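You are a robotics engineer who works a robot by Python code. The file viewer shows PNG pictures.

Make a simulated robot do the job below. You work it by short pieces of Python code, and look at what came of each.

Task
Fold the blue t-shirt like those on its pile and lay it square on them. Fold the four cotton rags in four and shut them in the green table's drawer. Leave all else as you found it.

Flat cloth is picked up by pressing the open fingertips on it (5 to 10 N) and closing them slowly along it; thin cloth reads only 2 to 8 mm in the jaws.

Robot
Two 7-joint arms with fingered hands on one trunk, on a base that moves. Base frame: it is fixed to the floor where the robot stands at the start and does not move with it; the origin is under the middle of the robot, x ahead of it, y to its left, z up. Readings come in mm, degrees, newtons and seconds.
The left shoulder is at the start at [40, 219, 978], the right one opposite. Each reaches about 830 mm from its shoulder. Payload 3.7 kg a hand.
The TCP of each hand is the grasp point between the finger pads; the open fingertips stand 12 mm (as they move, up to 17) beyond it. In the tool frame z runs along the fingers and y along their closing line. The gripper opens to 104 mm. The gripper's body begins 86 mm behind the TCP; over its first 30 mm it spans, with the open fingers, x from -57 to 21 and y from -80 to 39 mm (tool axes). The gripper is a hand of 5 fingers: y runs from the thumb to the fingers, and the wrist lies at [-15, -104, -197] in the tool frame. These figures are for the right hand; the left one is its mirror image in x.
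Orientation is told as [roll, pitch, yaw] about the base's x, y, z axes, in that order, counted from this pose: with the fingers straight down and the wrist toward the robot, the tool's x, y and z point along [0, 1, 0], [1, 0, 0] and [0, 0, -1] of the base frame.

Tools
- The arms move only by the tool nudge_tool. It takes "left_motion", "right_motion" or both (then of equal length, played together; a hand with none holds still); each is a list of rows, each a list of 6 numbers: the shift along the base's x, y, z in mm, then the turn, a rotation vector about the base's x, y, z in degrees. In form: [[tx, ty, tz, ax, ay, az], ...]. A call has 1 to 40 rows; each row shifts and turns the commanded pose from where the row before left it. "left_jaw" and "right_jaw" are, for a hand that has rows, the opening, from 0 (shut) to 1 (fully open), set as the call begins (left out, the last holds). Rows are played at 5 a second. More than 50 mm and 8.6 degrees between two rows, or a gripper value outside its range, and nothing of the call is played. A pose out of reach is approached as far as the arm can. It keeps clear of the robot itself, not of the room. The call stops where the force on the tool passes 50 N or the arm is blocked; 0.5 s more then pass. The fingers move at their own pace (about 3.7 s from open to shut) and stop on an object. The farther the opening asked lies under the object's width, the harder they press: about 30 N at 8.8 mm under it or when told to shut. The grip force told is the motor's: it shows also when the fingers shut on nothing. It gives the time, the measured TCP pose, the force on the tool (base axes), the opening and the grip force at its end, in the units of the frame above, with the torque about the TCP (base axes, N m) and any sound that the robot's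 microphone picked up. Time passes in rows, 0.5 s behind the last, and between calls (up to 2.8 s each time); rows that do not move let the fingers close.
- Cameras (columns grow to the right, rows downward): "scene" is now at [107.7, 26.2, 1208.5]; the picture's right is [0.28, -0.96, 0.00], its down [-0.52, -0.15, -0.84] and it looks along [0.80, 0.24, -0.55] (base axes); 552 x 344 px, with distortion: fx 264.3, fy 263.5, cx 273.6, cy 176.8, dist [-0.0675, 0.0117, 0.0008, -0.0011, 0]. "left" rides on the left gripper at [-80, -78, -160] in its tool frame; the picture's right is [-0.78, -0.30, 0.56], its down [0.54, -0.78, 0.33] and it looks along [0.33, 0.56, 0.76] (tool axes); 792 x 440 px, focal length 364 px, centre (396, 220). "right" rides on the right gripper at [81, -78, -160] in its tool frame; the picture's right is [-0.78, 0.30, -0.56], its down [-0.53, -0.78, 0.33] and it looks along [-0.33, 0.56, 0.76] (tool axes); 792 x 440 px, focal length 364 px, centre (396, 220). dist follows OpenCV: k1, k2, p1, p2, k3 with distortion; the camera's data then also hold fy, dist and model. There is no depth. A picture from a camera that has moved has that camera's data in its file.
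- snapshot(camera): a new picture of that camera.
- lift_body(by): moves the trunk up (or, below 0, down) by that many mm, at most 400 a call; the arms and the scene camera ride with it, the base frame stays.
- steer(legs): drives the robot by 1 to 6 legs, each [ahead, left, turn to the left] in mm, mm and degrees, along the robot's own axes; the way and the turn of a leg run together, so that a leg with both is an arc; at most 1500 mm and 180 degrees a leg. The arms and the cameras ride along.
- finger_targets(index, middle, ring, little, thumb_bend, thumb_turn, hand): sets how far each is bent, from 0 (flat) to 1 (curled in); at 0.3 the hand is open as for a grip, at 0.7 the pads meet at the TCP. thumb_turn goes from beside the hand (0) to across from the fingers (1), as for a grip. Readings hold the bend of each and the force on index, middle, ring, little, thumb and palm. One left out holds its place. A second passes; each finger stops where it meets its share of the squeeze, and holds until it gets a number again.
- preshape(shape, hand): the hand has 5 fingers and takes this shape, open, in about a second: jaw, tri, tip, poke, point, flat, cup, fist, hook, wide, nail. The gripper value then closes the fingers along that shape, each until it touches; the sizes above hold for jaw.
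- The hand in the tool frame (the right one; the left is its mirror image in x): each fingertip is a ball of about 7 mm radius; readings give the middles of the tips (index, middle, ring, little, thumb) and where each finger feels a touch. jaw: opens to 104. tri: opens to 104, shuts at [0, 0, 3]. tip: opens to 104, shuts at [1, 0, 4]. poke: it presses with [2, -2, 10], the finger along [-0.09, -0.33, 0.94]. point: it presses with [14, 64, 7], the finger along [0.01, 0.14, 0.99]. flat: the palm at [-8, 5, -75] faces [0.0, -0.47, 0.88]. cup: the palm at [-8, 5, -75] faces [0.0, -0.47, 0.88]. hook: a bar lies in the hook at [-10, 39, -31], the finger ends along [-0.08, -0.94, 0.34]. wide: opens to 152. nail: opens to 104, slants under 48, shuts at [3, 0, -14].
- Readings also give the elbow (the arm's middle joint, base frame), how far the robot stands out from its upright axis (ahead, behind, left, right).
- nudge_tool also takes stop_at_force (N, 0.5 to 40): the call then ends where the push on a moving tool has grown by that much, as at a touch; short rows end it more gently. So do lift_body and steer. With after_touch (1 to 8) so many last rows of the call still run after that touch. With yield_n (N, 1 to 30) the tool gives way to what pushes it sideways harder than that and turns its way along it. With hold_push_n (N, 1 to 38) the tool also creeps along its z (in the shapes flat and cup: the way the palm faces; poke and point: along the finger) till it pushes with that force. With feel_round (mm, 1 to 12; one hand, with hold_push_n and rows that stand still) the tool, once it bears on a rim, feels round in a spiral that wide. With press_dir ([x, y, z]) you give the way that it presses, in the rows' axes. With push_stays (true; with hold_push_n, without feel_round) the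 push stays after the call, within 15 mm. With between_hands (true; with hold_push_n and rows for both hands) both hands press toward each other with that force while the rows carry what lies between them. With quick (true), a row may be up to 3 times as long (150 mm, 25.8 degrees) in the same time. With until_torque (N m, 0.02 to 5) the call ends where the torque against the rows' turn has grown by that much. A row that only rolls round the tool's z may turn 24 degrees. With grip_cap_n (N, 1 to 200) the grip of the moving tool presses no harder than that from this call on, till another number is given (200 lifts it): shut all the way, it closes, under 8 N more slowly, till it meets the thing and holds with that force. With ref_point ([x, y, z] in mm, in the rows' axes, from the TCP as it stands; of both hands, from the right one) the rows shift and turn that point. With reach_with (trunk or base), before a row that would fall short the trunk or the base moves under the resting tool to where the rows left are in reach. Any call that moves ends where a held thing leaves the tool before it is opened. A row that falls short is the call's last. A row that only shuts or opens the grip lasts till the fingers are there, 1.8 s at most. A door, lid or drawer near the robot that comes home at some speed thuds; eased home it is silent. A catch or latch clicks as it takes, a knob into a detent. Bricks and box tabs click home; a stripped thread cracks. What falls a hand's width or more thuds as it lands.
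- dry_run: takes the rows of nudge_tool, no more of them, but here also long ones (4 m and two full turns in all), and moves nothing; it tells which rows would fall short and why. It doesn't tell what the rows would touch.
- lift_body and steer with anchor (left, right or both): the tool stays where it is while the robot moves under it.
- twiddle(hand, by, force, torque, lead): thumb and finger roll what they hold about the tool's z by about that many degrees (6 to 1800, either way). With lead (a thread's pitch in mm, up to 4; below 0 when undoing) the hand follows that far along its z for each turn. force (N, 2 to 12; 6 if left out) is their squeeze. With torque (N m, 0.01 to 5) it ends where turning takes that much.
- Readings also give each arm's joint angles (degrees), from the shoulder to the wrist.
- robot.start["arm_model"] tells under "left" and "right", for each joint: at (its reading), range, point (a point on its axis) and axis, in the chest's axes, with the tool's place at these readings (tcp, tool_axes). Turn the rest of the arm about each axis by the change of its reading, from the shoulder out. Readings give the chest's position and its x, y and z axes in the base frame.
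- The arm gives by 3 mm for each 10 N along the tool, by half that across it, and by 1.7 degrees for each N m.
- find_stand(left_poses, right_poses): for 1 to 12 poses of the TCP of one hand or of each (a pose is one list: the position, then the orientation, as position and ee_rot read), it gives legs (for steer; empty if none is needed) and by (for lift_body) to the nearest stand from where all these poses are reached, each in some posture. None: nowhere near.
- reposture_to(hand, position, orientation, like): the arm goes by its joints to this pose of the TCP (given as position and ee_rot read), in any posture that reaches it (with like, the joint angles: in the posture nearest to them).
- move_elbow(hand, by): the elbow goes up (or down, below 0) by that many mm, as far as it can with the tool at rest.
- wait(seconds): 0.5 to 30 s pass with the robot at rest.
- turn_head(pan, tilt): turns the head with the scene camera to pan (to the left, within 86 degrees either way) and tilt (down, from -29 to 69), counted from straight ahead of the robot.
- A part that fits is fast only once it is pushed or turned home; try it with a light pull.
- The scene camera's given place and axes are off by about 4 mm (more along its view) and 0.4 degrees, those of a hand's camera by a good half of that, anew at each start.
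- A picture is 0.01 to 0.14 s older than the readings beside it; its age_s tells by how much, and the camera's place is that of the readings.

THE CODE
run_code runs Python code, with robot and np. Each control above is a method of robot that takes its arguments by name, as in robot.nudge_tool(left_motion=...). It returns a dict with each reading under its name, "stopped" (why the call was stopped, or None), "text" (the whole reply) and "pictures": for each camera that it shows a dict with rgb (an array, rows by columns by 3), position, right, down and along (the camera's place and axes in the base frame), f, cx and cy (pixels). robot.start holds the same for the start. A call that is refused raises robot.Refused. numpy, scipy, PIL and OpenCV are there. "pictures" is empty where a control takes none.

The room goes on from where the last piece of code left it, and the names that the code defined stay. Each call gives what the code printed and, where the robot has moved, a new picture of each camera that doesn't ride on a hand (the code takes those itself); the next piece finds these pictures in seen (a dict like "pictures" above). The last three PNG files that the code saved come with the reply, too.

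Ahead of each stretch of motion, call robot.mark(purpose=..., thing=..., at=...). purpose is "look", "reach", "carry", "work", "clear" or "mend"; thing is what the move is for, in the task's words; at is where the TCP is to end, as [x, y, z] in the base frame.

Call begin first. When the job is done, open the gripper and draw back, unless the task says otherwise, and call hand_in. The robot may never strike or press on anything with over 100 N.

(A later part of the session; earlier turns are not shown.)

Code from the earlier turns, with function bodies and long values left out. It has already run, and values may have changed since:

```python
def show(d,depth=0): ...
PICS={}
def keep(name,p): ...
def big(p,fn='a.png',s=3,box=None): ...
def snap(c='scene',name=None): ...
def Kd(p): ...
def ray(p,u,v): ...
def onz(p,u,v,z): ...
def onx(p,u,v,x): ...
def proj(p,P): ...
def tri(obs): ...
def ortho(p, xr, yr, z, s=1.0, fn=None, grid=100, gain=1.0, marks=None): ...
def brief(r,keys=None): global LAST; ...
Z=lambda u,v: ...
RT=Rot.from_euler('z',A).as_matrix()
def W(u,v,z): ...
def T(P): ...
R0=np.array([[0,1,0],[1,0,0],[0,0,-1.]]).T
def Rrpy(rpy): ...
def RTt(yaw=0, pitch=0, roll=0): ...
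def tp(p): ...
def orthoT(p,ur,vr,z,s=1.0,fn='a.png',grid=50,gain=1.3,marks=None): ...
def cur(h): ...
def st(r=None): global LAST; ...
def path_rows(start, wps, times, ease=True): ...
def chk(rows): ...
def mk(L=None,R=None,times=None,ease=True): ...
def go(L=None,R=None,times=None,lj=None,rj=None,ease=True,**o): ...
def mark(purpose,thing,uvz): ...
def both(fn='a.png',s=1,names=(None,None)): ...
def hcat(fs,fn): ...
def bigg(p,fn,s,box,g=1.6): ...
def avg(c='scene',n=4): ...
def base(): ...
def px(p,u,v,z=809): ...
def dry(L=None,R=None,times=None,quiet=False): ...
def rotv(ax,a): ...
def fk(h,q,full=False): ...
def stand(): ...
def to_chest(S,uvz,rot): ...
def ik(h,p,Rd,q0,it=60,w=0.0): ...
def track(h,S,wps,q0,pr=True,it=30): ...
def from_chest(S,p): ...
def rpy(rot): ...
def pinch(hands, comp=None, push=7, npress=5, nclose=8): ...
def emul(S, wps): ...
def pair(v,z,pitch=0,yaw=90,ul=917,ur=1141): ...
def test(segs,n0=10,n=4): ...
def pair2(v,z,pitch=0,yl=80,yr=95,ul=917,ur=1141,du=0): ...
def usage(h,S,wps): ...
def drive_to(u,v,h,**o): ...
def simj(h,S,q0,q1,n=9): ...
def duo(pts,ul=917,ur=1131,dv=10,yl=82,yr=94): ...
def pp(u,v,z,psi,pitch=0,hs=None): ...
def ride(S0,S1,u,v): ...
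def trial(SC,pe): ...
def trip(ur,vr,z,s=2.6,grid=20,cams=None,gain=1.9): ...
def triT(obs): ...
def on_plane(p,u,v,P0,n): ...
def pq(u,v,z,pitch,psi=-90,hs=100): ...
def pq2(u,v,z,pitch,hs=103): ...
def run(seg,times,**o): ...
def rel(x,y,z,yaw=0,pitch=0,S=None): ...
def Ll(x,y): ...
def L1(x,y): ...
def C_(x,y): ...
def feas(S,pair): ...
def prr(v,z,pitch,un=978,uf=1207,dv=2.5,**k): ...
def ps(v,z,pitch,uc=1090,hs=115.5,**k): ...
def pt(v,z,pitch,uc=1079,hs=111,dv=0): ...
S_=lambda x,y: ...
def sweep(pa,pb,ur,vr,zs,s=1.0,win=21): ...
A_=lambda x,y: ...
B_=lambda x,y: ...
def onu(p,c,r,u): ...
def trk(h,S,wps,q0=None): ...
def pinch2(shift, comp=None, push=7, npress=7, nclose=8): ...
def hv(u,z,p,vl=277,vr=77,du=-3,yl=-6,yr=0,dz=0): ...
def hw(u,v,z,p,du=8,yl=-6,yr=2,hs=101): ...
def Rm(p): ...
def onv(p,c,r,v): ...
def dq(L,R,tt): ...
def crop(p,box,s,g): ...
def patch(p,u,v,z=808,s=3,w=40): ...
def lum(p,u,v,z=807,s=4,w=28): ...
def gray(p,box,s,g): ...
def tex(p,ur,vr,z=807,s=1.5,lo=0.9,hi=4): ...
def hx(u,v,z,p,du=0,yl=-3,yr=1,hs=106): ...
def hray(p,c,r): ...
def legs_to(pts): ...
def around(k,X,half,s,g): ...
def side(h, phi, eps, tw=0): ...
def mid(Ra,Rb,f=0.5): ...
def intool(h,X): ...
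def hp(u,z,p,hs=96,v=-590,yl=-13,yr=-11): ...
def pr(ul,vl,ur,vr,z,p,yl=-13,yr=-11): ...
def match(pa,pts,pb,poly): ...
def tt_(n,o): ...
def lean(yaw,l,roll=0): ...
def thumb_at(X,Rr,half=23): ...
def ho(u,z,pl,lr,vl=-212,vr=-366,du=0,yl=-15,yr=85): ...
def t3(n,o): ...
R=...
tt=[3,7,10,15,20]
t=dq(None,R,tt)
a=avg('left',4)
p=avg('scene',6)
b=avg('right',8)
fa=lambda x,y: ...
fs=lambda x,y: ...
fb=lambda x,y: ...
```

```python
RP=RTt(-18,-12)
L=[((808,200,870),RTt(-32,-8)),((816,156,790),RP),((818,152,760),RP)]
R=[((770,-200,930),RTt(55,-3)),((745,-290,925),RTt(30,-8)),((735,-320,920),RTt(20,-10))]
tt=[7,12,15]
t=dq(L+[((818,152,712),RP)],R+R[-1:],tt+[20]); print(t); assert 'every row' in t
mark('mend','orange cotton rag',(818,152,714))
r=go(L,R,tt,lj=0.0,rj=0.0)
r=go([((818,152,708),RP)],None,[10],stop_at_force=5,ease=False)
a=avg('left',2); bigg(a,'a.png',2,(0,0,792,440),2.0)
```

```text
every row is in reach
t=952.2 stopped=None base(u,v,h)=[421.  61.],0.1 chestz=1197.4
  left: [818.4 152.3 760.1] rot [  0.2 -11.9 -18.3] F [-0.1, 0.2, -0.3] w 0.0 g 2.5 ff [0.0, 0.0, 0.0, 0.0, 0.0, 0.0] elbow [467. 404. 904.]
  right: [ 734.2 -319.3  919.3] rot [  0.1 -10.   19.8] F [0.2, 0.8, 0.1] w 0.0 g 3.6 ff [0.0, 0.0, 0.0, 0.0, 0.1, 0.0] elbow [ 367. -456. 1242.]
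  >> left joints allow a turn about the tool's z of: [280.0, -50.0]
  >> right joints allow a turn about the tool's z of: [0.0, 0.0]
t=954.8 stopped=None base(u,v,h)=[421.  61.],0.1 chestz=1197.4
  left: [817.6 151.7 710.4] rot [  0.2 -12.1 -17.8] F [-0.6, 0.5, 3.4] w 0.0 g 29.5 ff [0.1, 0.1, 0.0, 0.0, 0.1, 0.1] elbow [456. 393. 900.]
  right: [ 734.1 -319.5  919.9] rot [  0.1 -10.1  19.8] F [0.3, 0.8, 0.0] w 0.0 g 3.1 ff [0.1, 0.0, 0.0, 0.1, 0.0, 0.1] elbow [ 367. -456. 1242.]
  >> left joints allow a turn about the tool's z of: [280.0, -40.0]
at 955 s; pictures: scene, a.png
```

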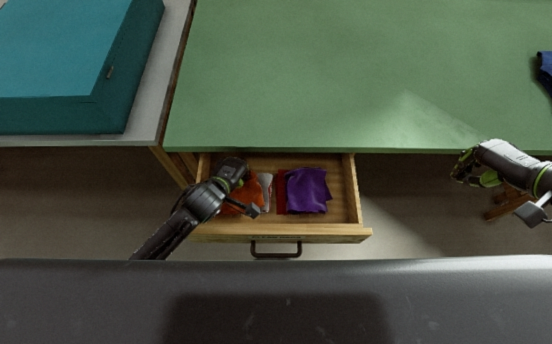

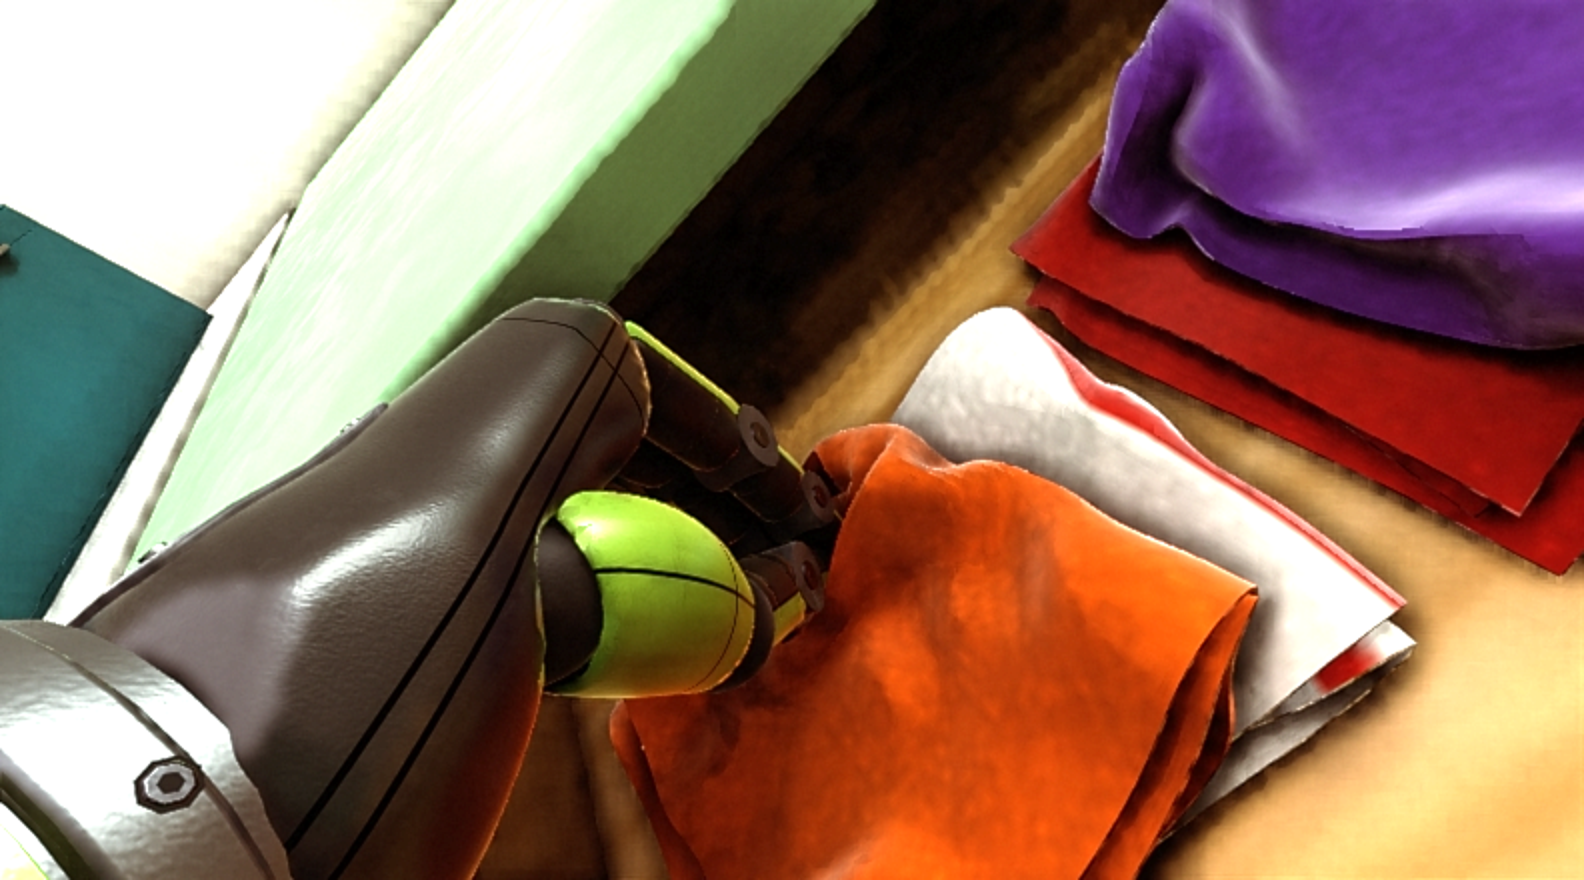

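```python
r=go([((818,152,712),RP),((818,152,716),RP)],None,[2,5],lj=0.2)
assert r['left_grasp_force']<5
L=[((814,150,770),RP),((800,110,850),RTt(-50,0)),((790,40,880),RTt(-85,10))]
tt=[4,10,16]
t=dq(L,None,tt); print(t); assert 'every row' in t
mark('mend','purple cotton rag',(787,-30,740))
r=go(L,None,tt)
p=avg('scene',4); a=avg('left',2); b=avg('right',2); PICS['dr6l']=a; PICS['dr6s']=p
bigg(p,'s.png',6,(160,110,400,260),1.8); bigg(a,'a.png',2,(0,0,792,440),2.0)
```

```text
t=956.3 stopped=None base(u,v,h)=[421.  61.],0.1 chestz=1197.3
  left: [818.2 152.4 714.5] rot [ -0.2 -12.  -17.6] F [-0.3, 0.0, -0.3] w 22.0 g 9.4 ff [0.1, 0.1, 0.1, 0.0, 0.0, 0.0] elbow [457. 395. 900.]
  right: [ 735.1 -319.5  919.7] rot [  0.1 -10.1  19.8] F [0.2, 0.9, 0.2] w 0.0 g 2.3 ff [0.0, 0.0, 0.1, 0.1, 0.0, 0.1] elbow [ 367. -456. 1242.]
  >> left joints allow a turn about the tool's z of: [280.0, -50.0]
Traceback (most recent call last):
  File "code289", line 2, in <module>
    assert r['left_grasp_force']<5
           ^^^^^^^^^^^^^^^^^^^^^^^
AssertionError
at 956 s; pictures: scene
```

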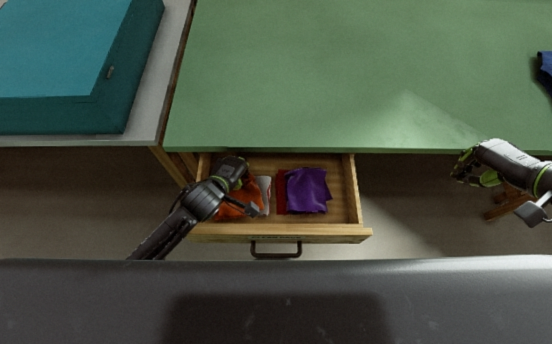

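```python
r=robot.wait(seconds=0.5); st(r)
a=avg('left',2); bigg(a,'a.png',3,(280,140,720,440),2.0)
```

```text
t=957.0 stopped=None base(u,v,h)=[421.  61.],0.1 chestz=1197.5
  left: [818.3 152.  714.5] rot [ -0.2 -12.1 -17.6] F [-0.5, -0.1, -0.2] w 16.8 g 1.5 ff [0.0, 0.0, 0.0, 0.0, 0.1, 0.0] elbow [457. 394. 900.]
  right: [ 735.1 -319.6  919.7] rot [  0.1 -10.1  19.8] F [0.3, 0.7, 0.2] w 0.0 g 3.1 ff [0.0, 0.1, 0.1, 0.1, 0.1, 0.1] elbow [ 367. -456. 1242.]
at 957 s; pictures: scene, a.png
```

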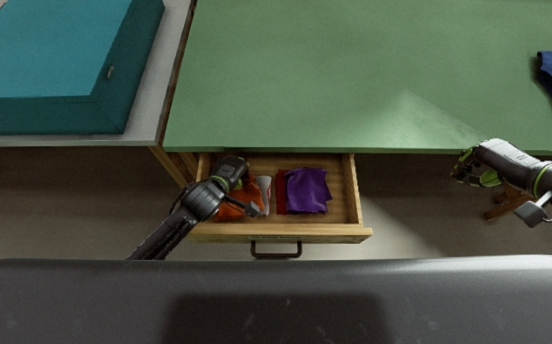

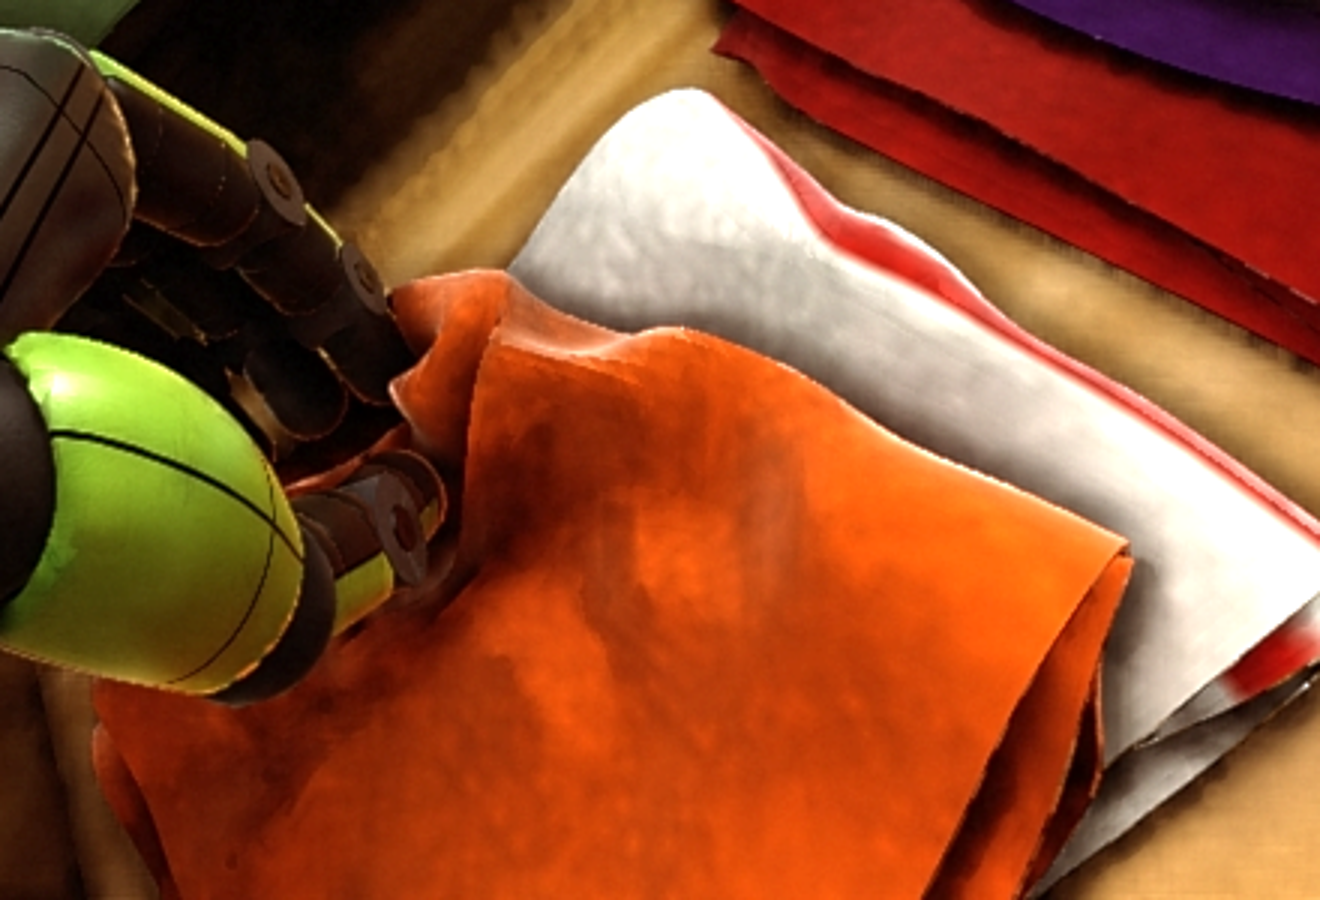

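```python
L=[((820,152,765),RP),((805,120,850),RTt(-50,-3)),((790,60,885),RTt(-85,8))]
tt=[5,11,16]
t=dq(L,None,tt); print(t); assert 'every row' in t
mark('mend','purple cotton rag',(787,-30,740))
r=go(L,None,tt)
p=avg('scene',4); a=avg('left',2); b=avg('right',2); PICS['dr6l']=a; PICS['dr6s']=p
bigg(p,'s.png',6,(160,110,400,260),1.8); bigg(a,'a.png',2,(0,0,792,440),2.0)
```

```text
every row is in reach
t=960.7 stopped=None base(u,v,h)=[421.  61.],0.1 chestz=1197.2
  left: [791.1  59.2 884.8] rot [  0.    8.2 -85.2] F [-0.3, 0.2, -0.2] w 20.8 g 0.0 ff [0.1, 0.0, 0.1, 0.0, 0.0, 0.0] elbow [675. 380. 985.]
  right: [ 735.8 -319.6  919.3] rot [  0.1 -10.   19.8] F [0.1, 0.7, 0.2] w 0.0 g 3.4 ff [0.1, 0.0, 0.0, 0.0, 0.1, 0.0] elbow [ 367. -456. 1242.]
  >> left joints allow a turn about the tool's z of: [170.0, -80.0]
at 961 s; pictures: scene, s.png, a.png
```

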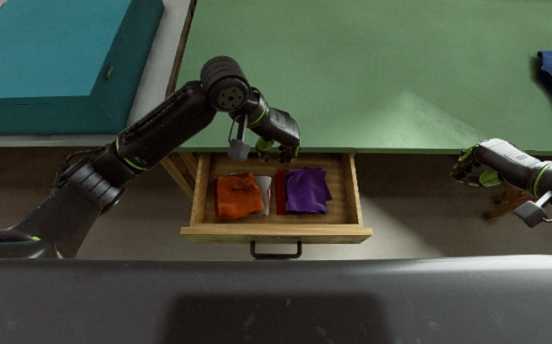

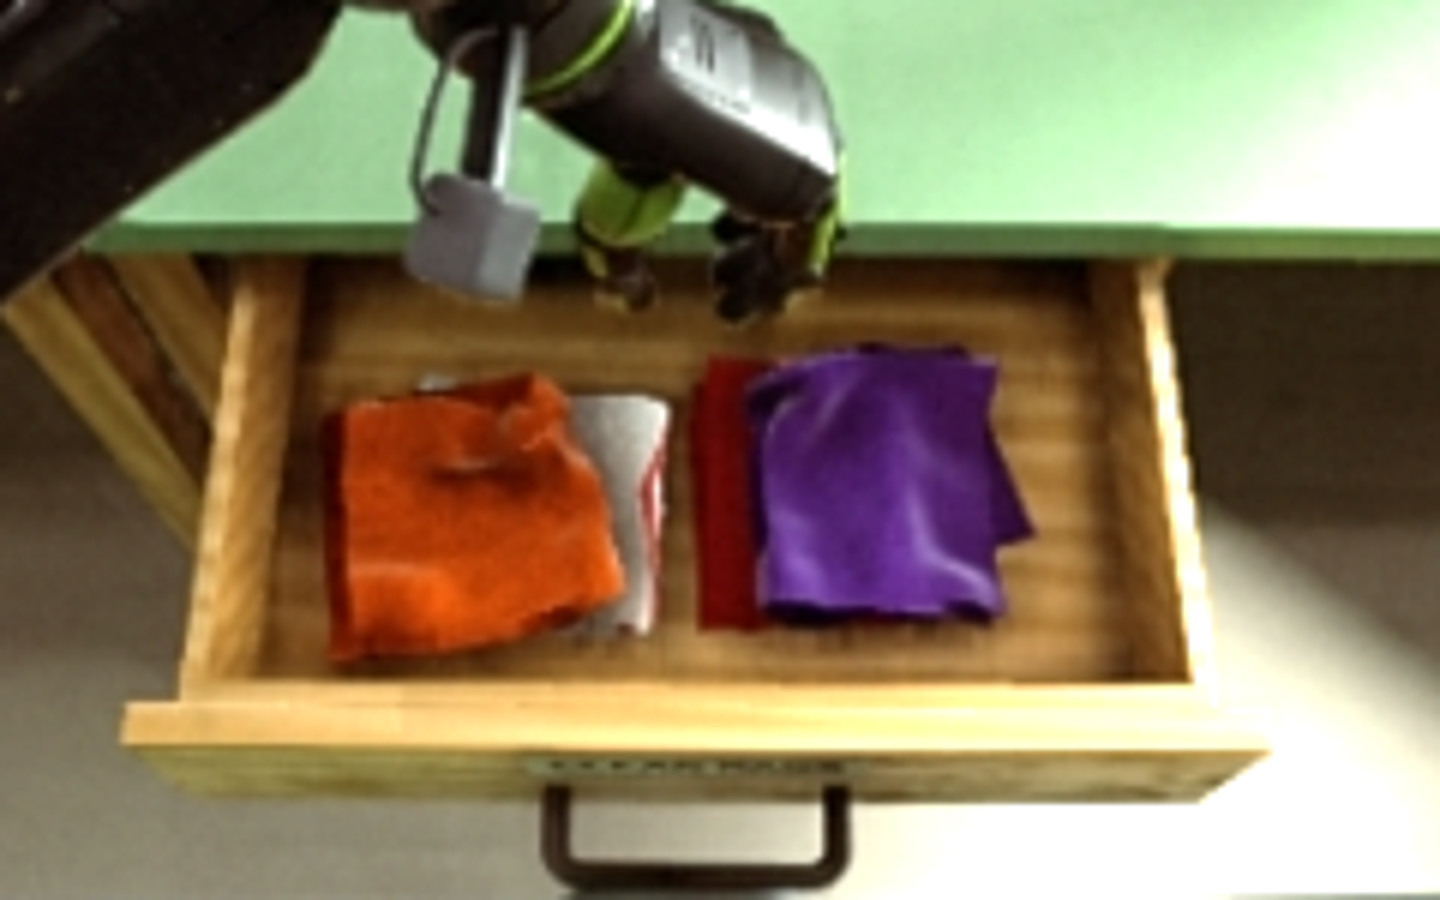

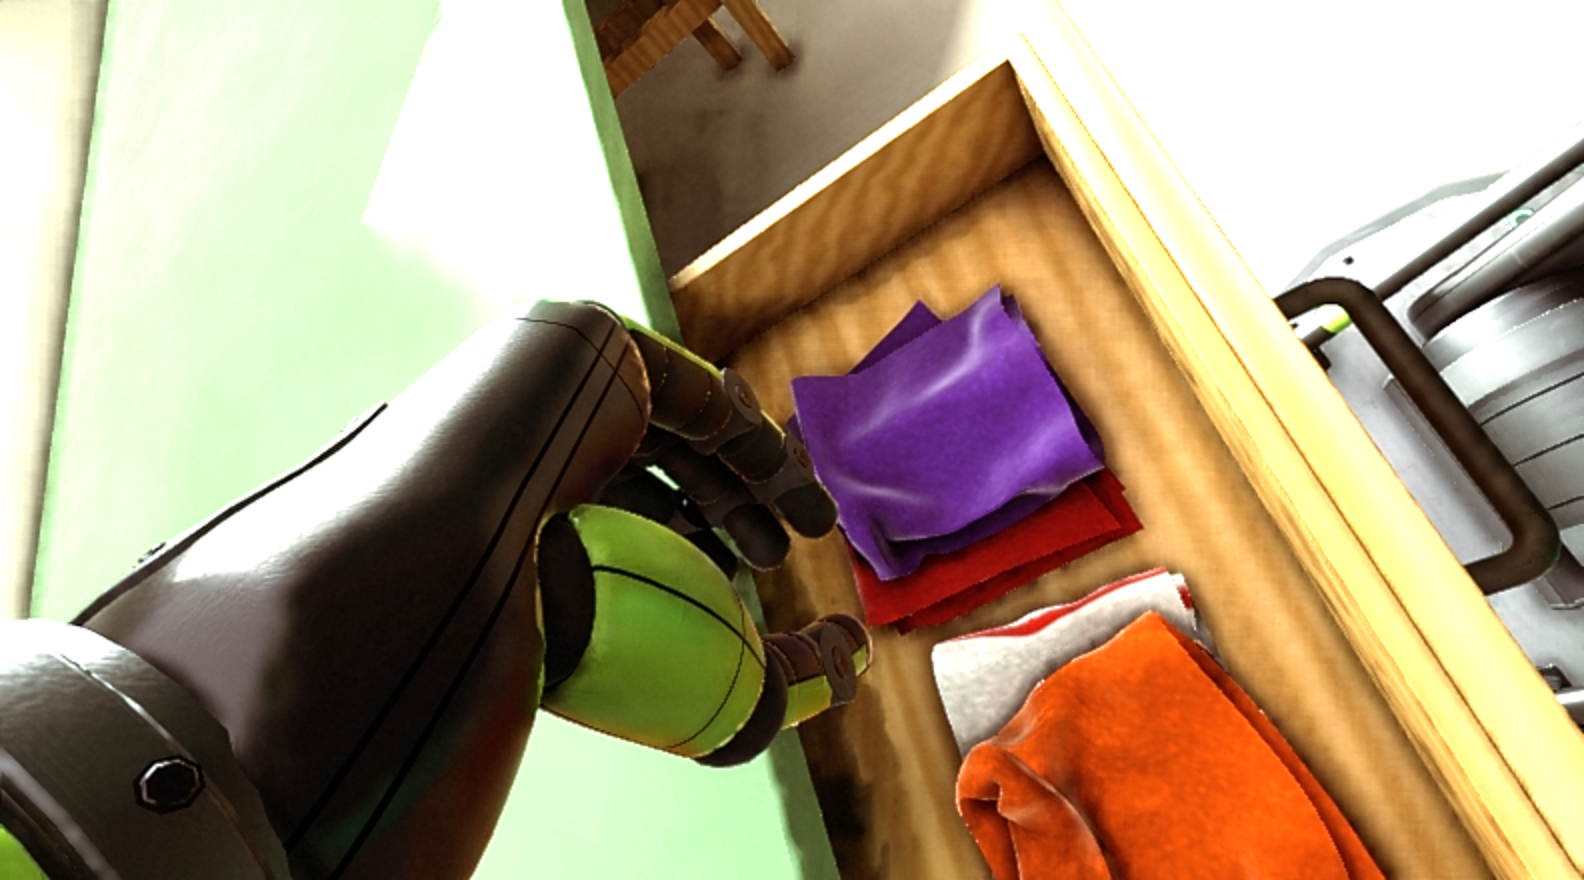

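```python
fs=lambda x,y:(160+x/6,110+y/6); fa=lambda x,y:(x/2,y/2)
print('ridge'); match(a,[fa(1040,785),fa(1075,818),fa(1100,860)],p,[fs(560,440),fs(520,455),fs(470,468),fs(430,472)])
t3('stick',[(a,*fa(919,300)),(p,*fs(1035,536))]); t3('stick ll',[(a,*fa(919,300)),(PICS['dr5l'],460+597/5,20+177/5)])
t3('top',[(a,*fa(1000,284)),(p,*fs(1006,612))])
print([px(a,*fa(919,300),z) for z in (695,700,705)], [px(a,*fa(x,y),712) for x,y in [(850,375),(900,348),(942,320),(1000,284)]])
r=robot.preshape(shape='point',hand='left'); st(r); print(r['left_fingertips'])
a=avg('left',2); bigg(a,'a.png',2,(0,0,792,440),2.0)
```

```text
ridge
(520.0, 392.5) [247.2 185.6] 0.4 [801. 136. 718.] [ 16.3 -51.4 175.7]
(537.5, 409.0) [241.8 187.1] 0.5 [788. 148. 738.] [  4.1 -67.3 157.7]
(550.0, 430.0) [235.8 188.2] 0.4 [787. 165. 732.] [  4.9 -82.7 166.7]
stick [761. -96. 714.] [[-1.7, -0.2], [-0.3, 0.6]]
stick ll [ 760. -105.  697.] [[1.3, -0.5], [-1.1, 0.1]]
top [722. -78. 719.] [[-3.1, -0.7], [-0.7, 0.9]]
[array([ 762.2, -106.4,  695. ]), array([ 761.5, -103.4,  700. ]), array([ 760.7, -100.4,  705. ])] [array([810.7, -78.7, 712. ]), array([779.5, -77.2, 712. ]), array([753.5, -78.7, 712. ]), array([720.1, -79.4, 712. ])]
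t=962.3 stopped=None base(u,v,h)=[421.  61.],0.1 chestz=1197.2
  left: [790.7  60.2 885. ] rot [  0.1   8.1 -85.1] F [-0.3, 0.2, -0.1] w 0.0 g 0.0 ff [0.1, 0.1, 0.0, 0.0, 0.1, 0.0] elbow [674. 381. 985.]
  right: [ 735.6 -319.2  919.4] rot [  0.1 -10.   19.8] F [0.3, 0.8, 0.1] w 0.0 g 2.7 ff [0.0, 0.1, 0.0, 0.1, 0.1, 0.0] elbow [ 367. -456. 1242.]
[[-13.5, 67.4, -2.6], [9.7, -7.3, -53.4], [25.1, -11.5, -57.6], [38.3, -11.1, -60.1], [-18.8, 32.9, -27.7]]
at 962 s; pictures: scene, a.png
```

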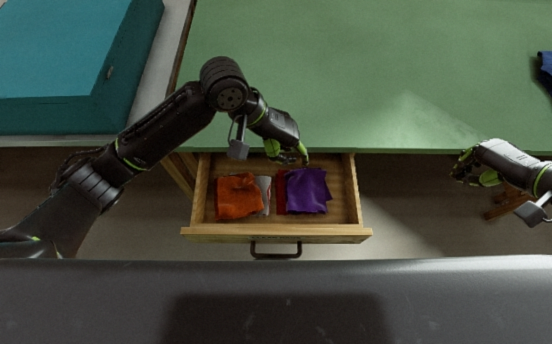

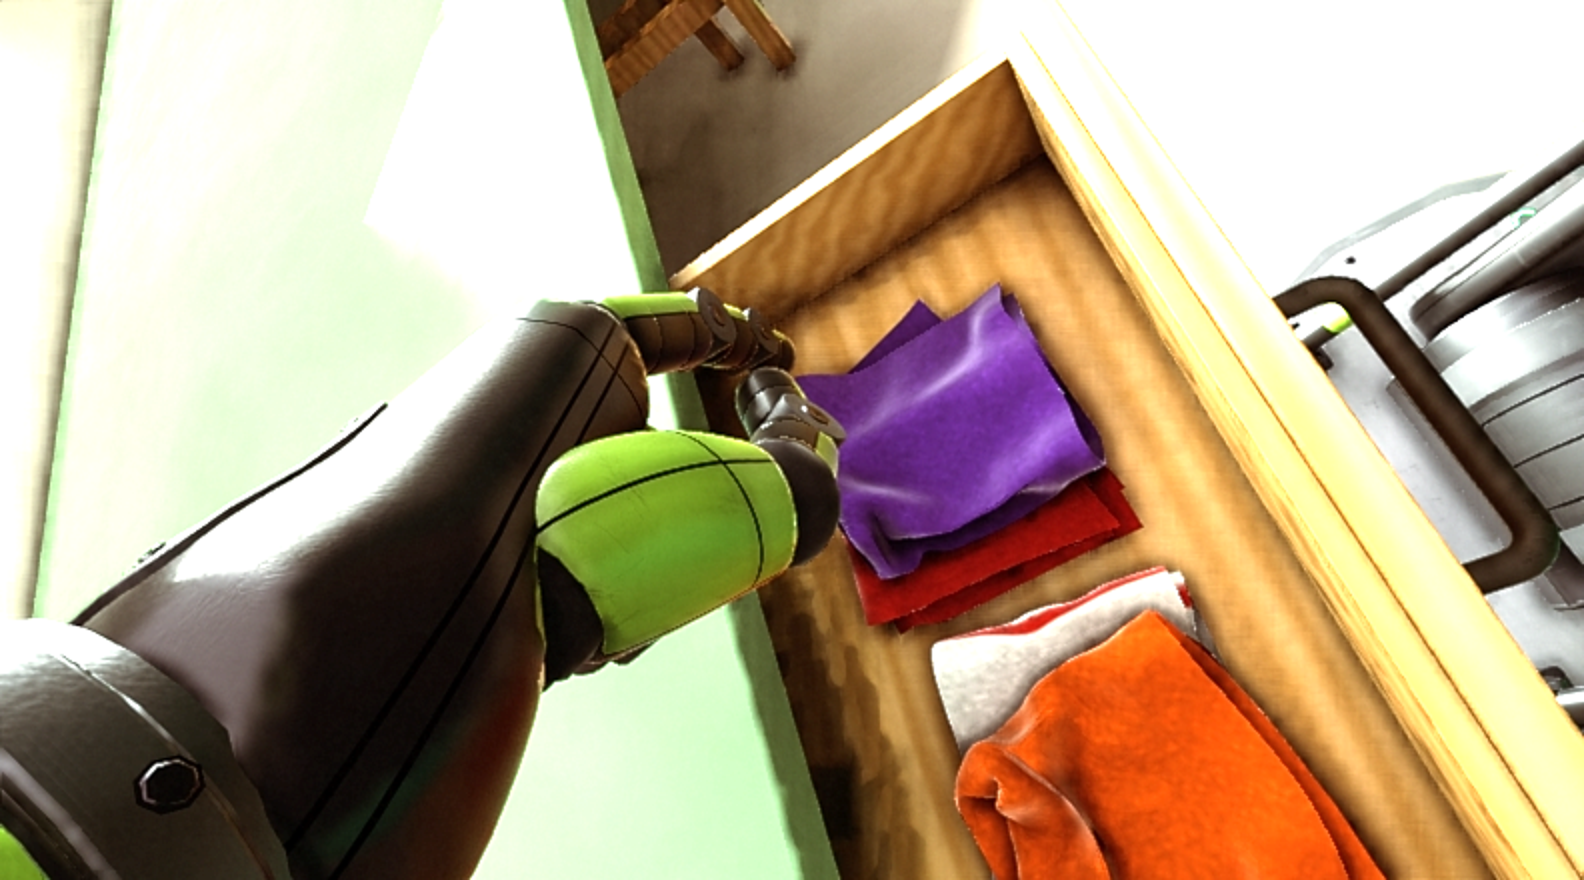

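```python
RQ=RTt(-90,24); tipT=np.array([-13.5,67.4,-2.6])
def tip_at(X,Rr=None):
    Rr=RQ if Rr is None else Rr
    return (tuple(np.array(X,float)-(RT.T@Rr.as_matrix()@R0)@tipT),Rr)
L=[tip_at((770,-80,800),RTt(-89,20)),tip_at((768,-93,728))]
tt=[6,11]
t=dq(L+[tip_at((768,-93,701)),tip_at((748,-85,701))],None,tt+[15,19]); print(t,L[-1][0]); assert 'every row' in t
mark('mend','purple cotton rag',tip_at((768,-93,702))[0])
r=go(L,None,tt); print(r['left_fingertips'])
a=avg('left',3); PICS['dr7l']=a; p=avg('scene',3); b=avg('right',2)
bigg(a,'a.png',4,(280,80,640,340),2.2); bigg(p,'s.png',8,(240,130,380,240),2.0)
P0,Rr=cur('left'); M=Rr.as_matrix()@R0; X=P0+M@np.array(r['left_fingertips'][0]); print(T(X).round(1),((proj(a,[X,X-[0,0,26]])-[280,80])*4).round())
```

```text
every row is in reach (np.float64(781.5), np.float64(-30.369520882891607), np.float64(753.0388315534382))
t=965.8 stopped=None base(u,v,h)=[421.  61.],0.1 chestz=1197.2
  left: [780.8 -31.5 753.1] rot [ -0.3  23.9 -90.3] F [0.2, 0.3, -0.5] w 0.0 g 0.0 ff [0.0, 0.0, 0.0, 0.0, 0.0, 0.0] elbow [682. 257. 972.]
  right: [ 735.6 -319.6  919.5] rot [  0.1 -10.   19.8] F [0.2, 0.8, 0.0] w 0.0 g 2.6 ff [0.0, 0.0, 0.0, 0.0, 0.1, 0.1] elbow [ 367. -456. 1242.]
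  >> left joints allow a turn about the tool's z of: [50.0, -80.0]
[[-13.6, 62.1, 0.0], [9.7, -6.6, -57.2], [24.7, -10.3, -62.9], [36.4, -9.8, -67.2], [-17.2, 31.3, -25.9]]
[766.9 -88.2 728. ] [[428. 431.]
 [491. 442.]]
at 966 s; pictures: scene, a.png, s.png
```

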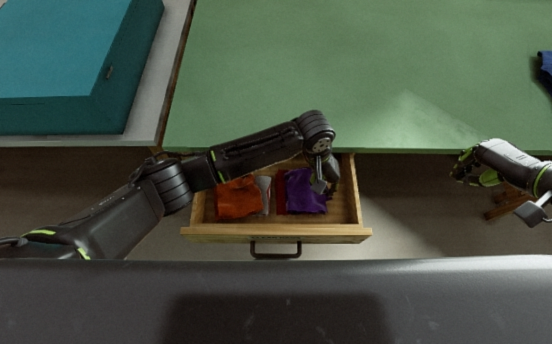

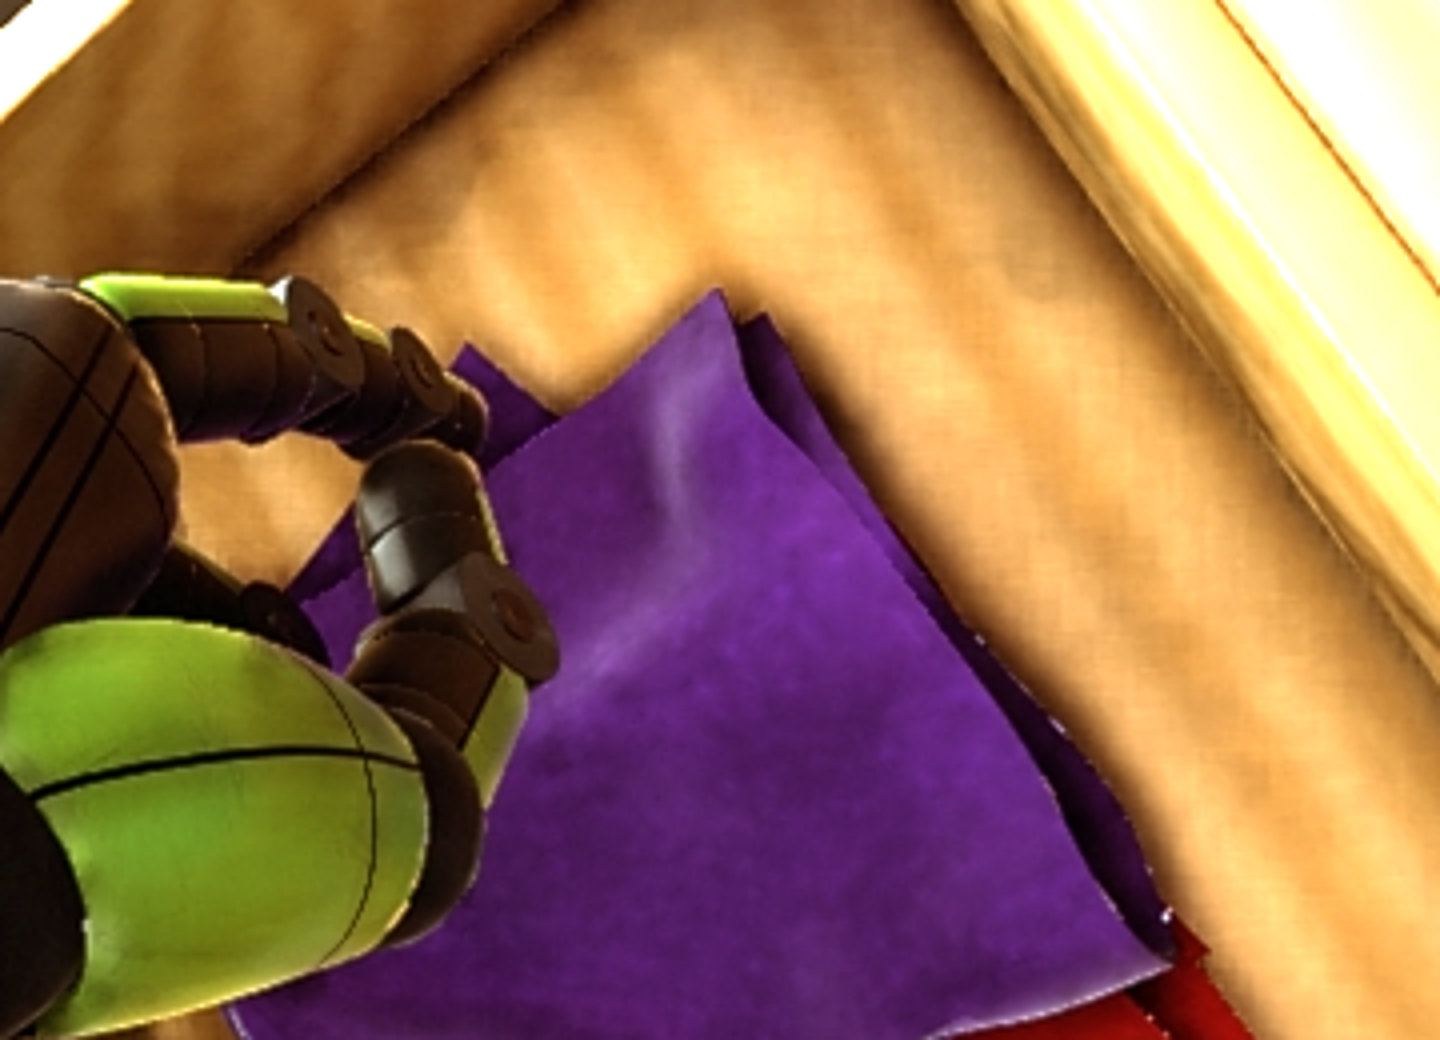

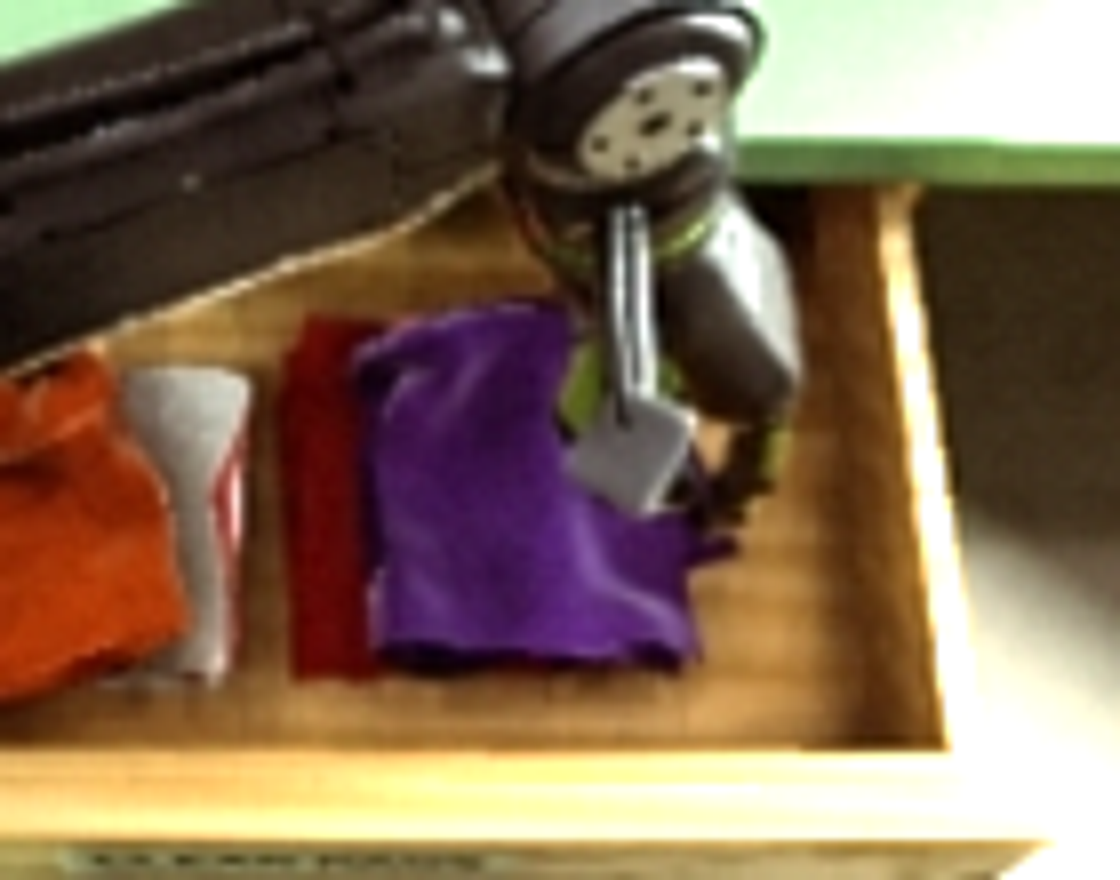

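```python
tipT=np.array([-13.6,62.1,0.0])
fa=lambda x,y:(280+x/4,80+y/4)
print('corner',triT([(a,*fa(468,342)),(PICS['dr6l'],919/2,300/2)]),'finger',px(a,*fa(447,412),728),'edge',px(a,*fa(520,445),712))
r=go([tip_at((771,-92.5,697))],None,[7],stop_at_force=2,ease=False)
P0,Rr=cur('left'); X=T(P0+Rr.as_matrix()@R0@np.array(r['left_fingertips'][0])); print('tip',X.round(1))
a=avg('left',2); bigg(a,'a.png',4,(280,80,640,340),2.2)
```

```text
corner (array([ 763., -108.,  693.]), [array([ 0.7, -0.1]), array([-0.4,  0. ])]) finger [762.7 -88.8 728. ] edge [760.1 -82.2 712. ]
t=967.9 stopped=stopped in row 7 (left hand): the force on the tool changed by as much as was asked; the commanded pose now lies on the row's line, as far along as the tool got base(u,v,h)=[421.  61.],0.1 chestz=1197.3
  left: [783.4 -35.1 725.5] rot [ -0.   24.1 -89.7] F [-0.5, 0.6, 0.4] w 96.0 g 0.1 ff [0.0, 0.0, 0.1, 0.0, 0.0, 0.0] elbow [698. 256. 990.]
  right: [ 735.5 -319.6  919.4] rot [  0.1 -10.   19.8] F [0.2, 0.8, -0.3] w 0.0 g 3.3 ff [0.0, 0.0, 0.0, 0.1, 0.0, 0.1] elbow [ 367. -456. 1242.]
  >> left joints allow a turn about the tool's z of: [40.0, -80.0]
  >> stopped in row 7 (left hand): the force on the tool changed by as much as was asked; the commanded pose now lies on the row's line, as far along as the tool got
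tip [771.  -92.6 699.4]
at 968 s; pictures: scene, a.png
```

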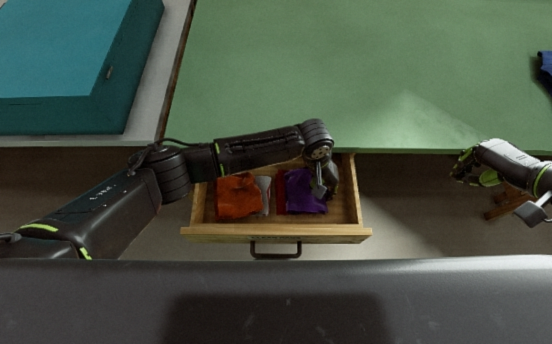

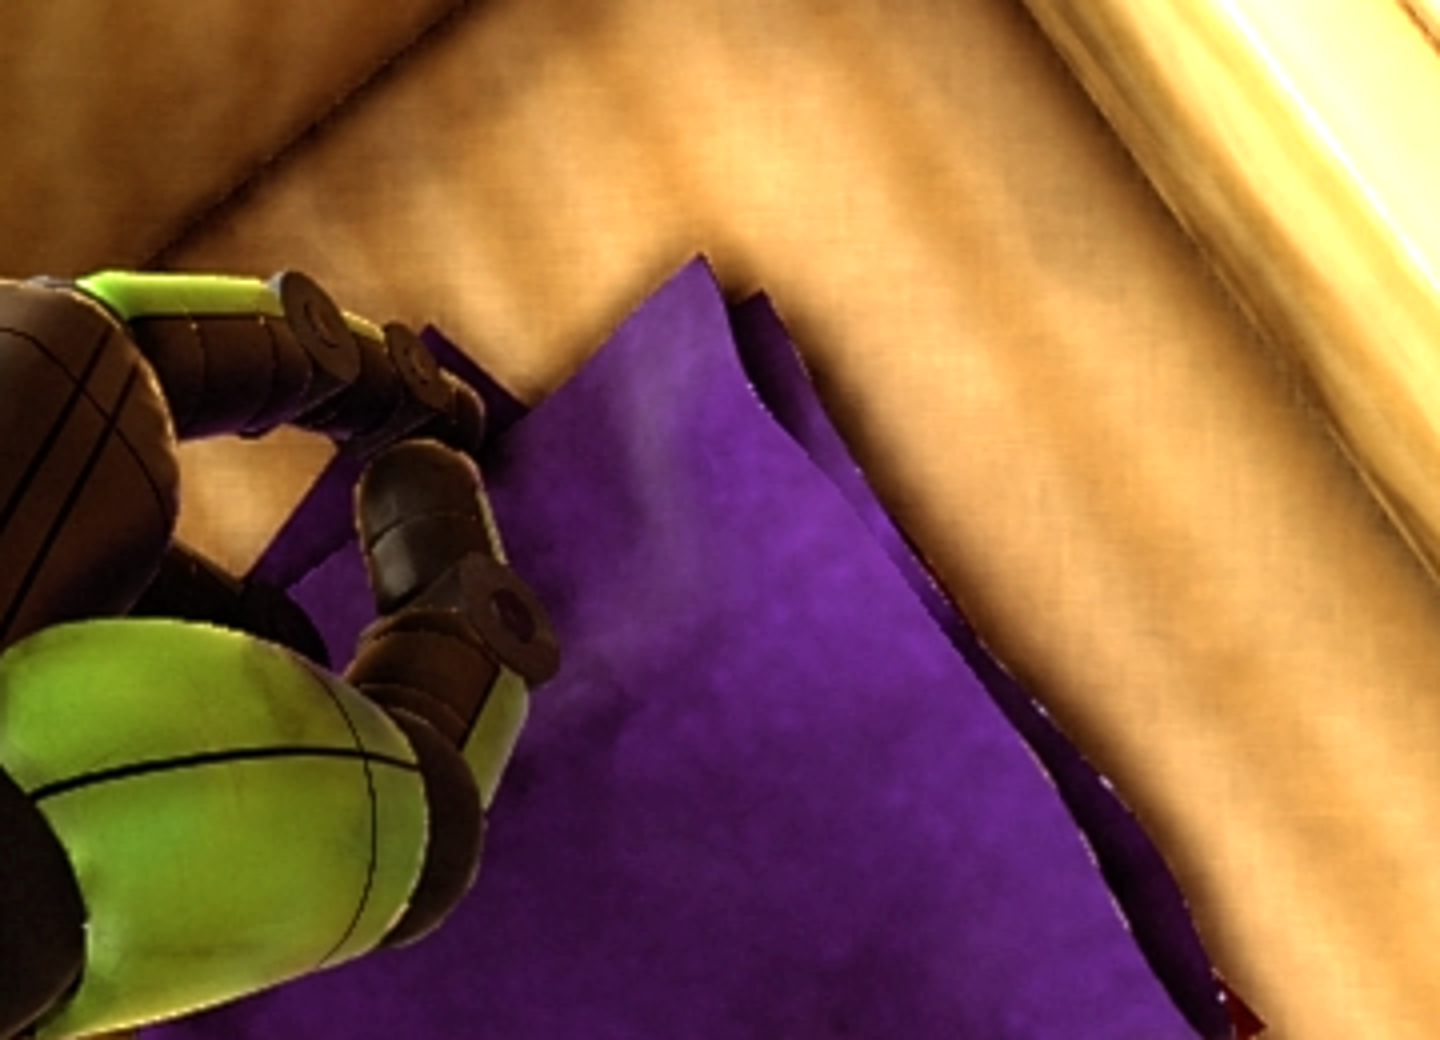

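```python
import time, inspect
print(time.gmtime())
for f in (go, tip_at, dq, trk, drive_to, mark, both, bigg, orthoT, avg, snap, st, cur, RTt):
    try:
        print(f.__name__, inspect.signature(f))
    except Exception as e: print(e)
print(cur('left')); print(cur('right')); print(stand())
p=avg('scene',3)
orthoT(p,(640,900),(-180,300),715,2.5,'o.png',grid=20)
pl=avg('left',3)
bigg(pl,'l.png',1.5)
```

```text
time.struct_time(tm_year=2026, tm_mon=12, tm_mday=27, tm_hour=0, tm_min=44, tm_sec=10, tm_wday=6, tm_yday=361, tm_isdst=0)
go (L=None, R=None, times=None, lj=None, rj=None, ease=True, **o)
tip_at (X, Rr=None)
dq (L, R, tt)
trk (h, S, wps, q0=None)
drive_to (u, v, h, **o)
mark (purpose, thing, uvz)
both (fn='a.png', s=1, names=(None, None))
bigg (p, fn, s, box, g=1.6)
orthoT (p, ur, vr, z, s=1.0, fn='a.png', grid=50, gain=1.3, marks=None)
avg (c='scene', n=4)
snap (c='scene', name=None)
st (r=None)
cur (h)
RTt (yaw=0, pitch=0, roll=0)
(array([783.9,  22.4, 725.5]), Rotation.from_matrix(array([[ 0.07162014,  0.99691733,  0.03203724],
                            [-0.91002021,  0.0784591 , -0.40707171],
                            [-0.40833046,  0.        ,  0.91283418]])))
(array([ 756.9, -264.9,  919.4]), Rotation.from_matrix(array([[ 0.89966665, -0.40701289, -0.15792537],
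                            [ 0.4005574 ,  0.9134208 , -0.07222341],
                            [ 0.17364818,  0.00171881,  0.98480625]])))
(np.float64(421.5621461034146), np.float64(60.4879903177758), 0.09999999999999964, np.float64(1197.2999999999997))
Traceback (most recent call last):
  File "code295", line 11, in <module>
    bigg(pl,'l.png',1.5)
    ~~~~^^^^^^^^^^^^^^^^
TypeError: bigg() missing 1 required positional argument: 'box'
at 968 s; pictures: o.png
```

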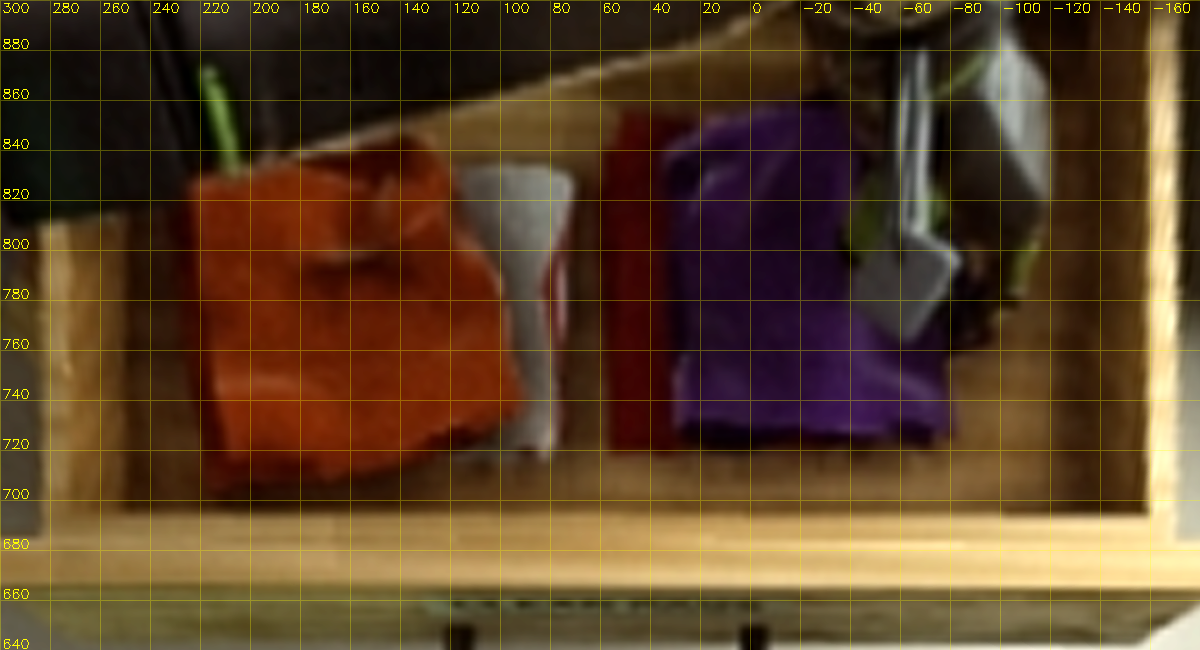

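```python
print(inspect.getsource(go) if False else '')
bigg(pl,'l.png',1.5,(0,0,792,440))
pr=avg('right',3)
bigg(pr,'r.png',1.5,(0,0,792,440))
print(LAST['text'] if isinstance(LAST,dict) and 'text' in LAST else LAST)
```

```text
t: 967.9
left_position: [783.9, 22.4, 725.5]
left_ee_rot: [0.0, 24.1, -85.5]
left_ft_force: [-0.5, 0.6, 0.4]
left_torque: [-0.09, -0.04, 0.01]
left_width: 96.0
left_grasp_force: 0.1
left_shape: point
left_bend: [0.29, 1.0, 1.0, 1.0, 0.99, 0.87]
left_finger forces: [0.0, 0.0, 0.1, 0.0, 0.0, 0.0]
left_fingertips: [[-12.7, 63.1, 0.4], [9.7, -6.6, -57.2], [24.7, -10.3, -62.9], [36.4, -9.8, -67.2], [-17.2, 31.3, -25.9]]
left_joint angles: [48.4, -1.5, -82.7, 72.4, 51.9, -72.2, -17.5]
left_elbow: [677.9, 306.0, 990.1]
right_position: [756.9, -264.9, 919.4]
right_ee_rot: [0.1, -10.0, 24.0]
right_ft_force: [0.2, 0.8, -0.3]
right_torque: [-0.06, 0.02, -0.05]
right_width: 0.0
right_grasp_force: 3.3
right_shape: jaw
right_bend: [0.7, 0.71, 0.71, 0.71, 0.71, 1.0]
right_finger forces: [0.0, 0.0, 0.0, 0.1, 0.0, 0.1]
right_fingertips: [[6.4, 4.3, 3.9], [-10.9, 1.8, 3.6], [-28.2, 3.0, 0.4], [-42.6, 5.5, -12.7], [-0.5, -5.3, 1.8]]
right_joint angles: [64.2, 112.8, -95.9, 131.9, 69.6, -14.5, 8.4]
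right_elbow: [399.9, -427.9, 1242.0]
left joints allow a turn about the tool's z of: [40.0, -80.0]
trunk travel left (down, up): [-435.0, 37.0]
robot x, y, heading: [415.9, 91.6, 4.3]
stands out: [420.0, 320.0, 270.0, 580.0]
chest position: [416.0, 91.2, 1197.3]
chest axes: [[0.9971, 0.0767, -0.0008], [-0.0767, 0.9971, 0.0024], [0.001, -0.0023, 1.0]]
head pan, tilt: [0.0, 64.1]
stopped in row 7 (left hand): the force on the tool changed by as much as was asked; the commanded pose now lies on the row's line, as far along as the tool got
at 968 s; pictures: l.png, r.png
```

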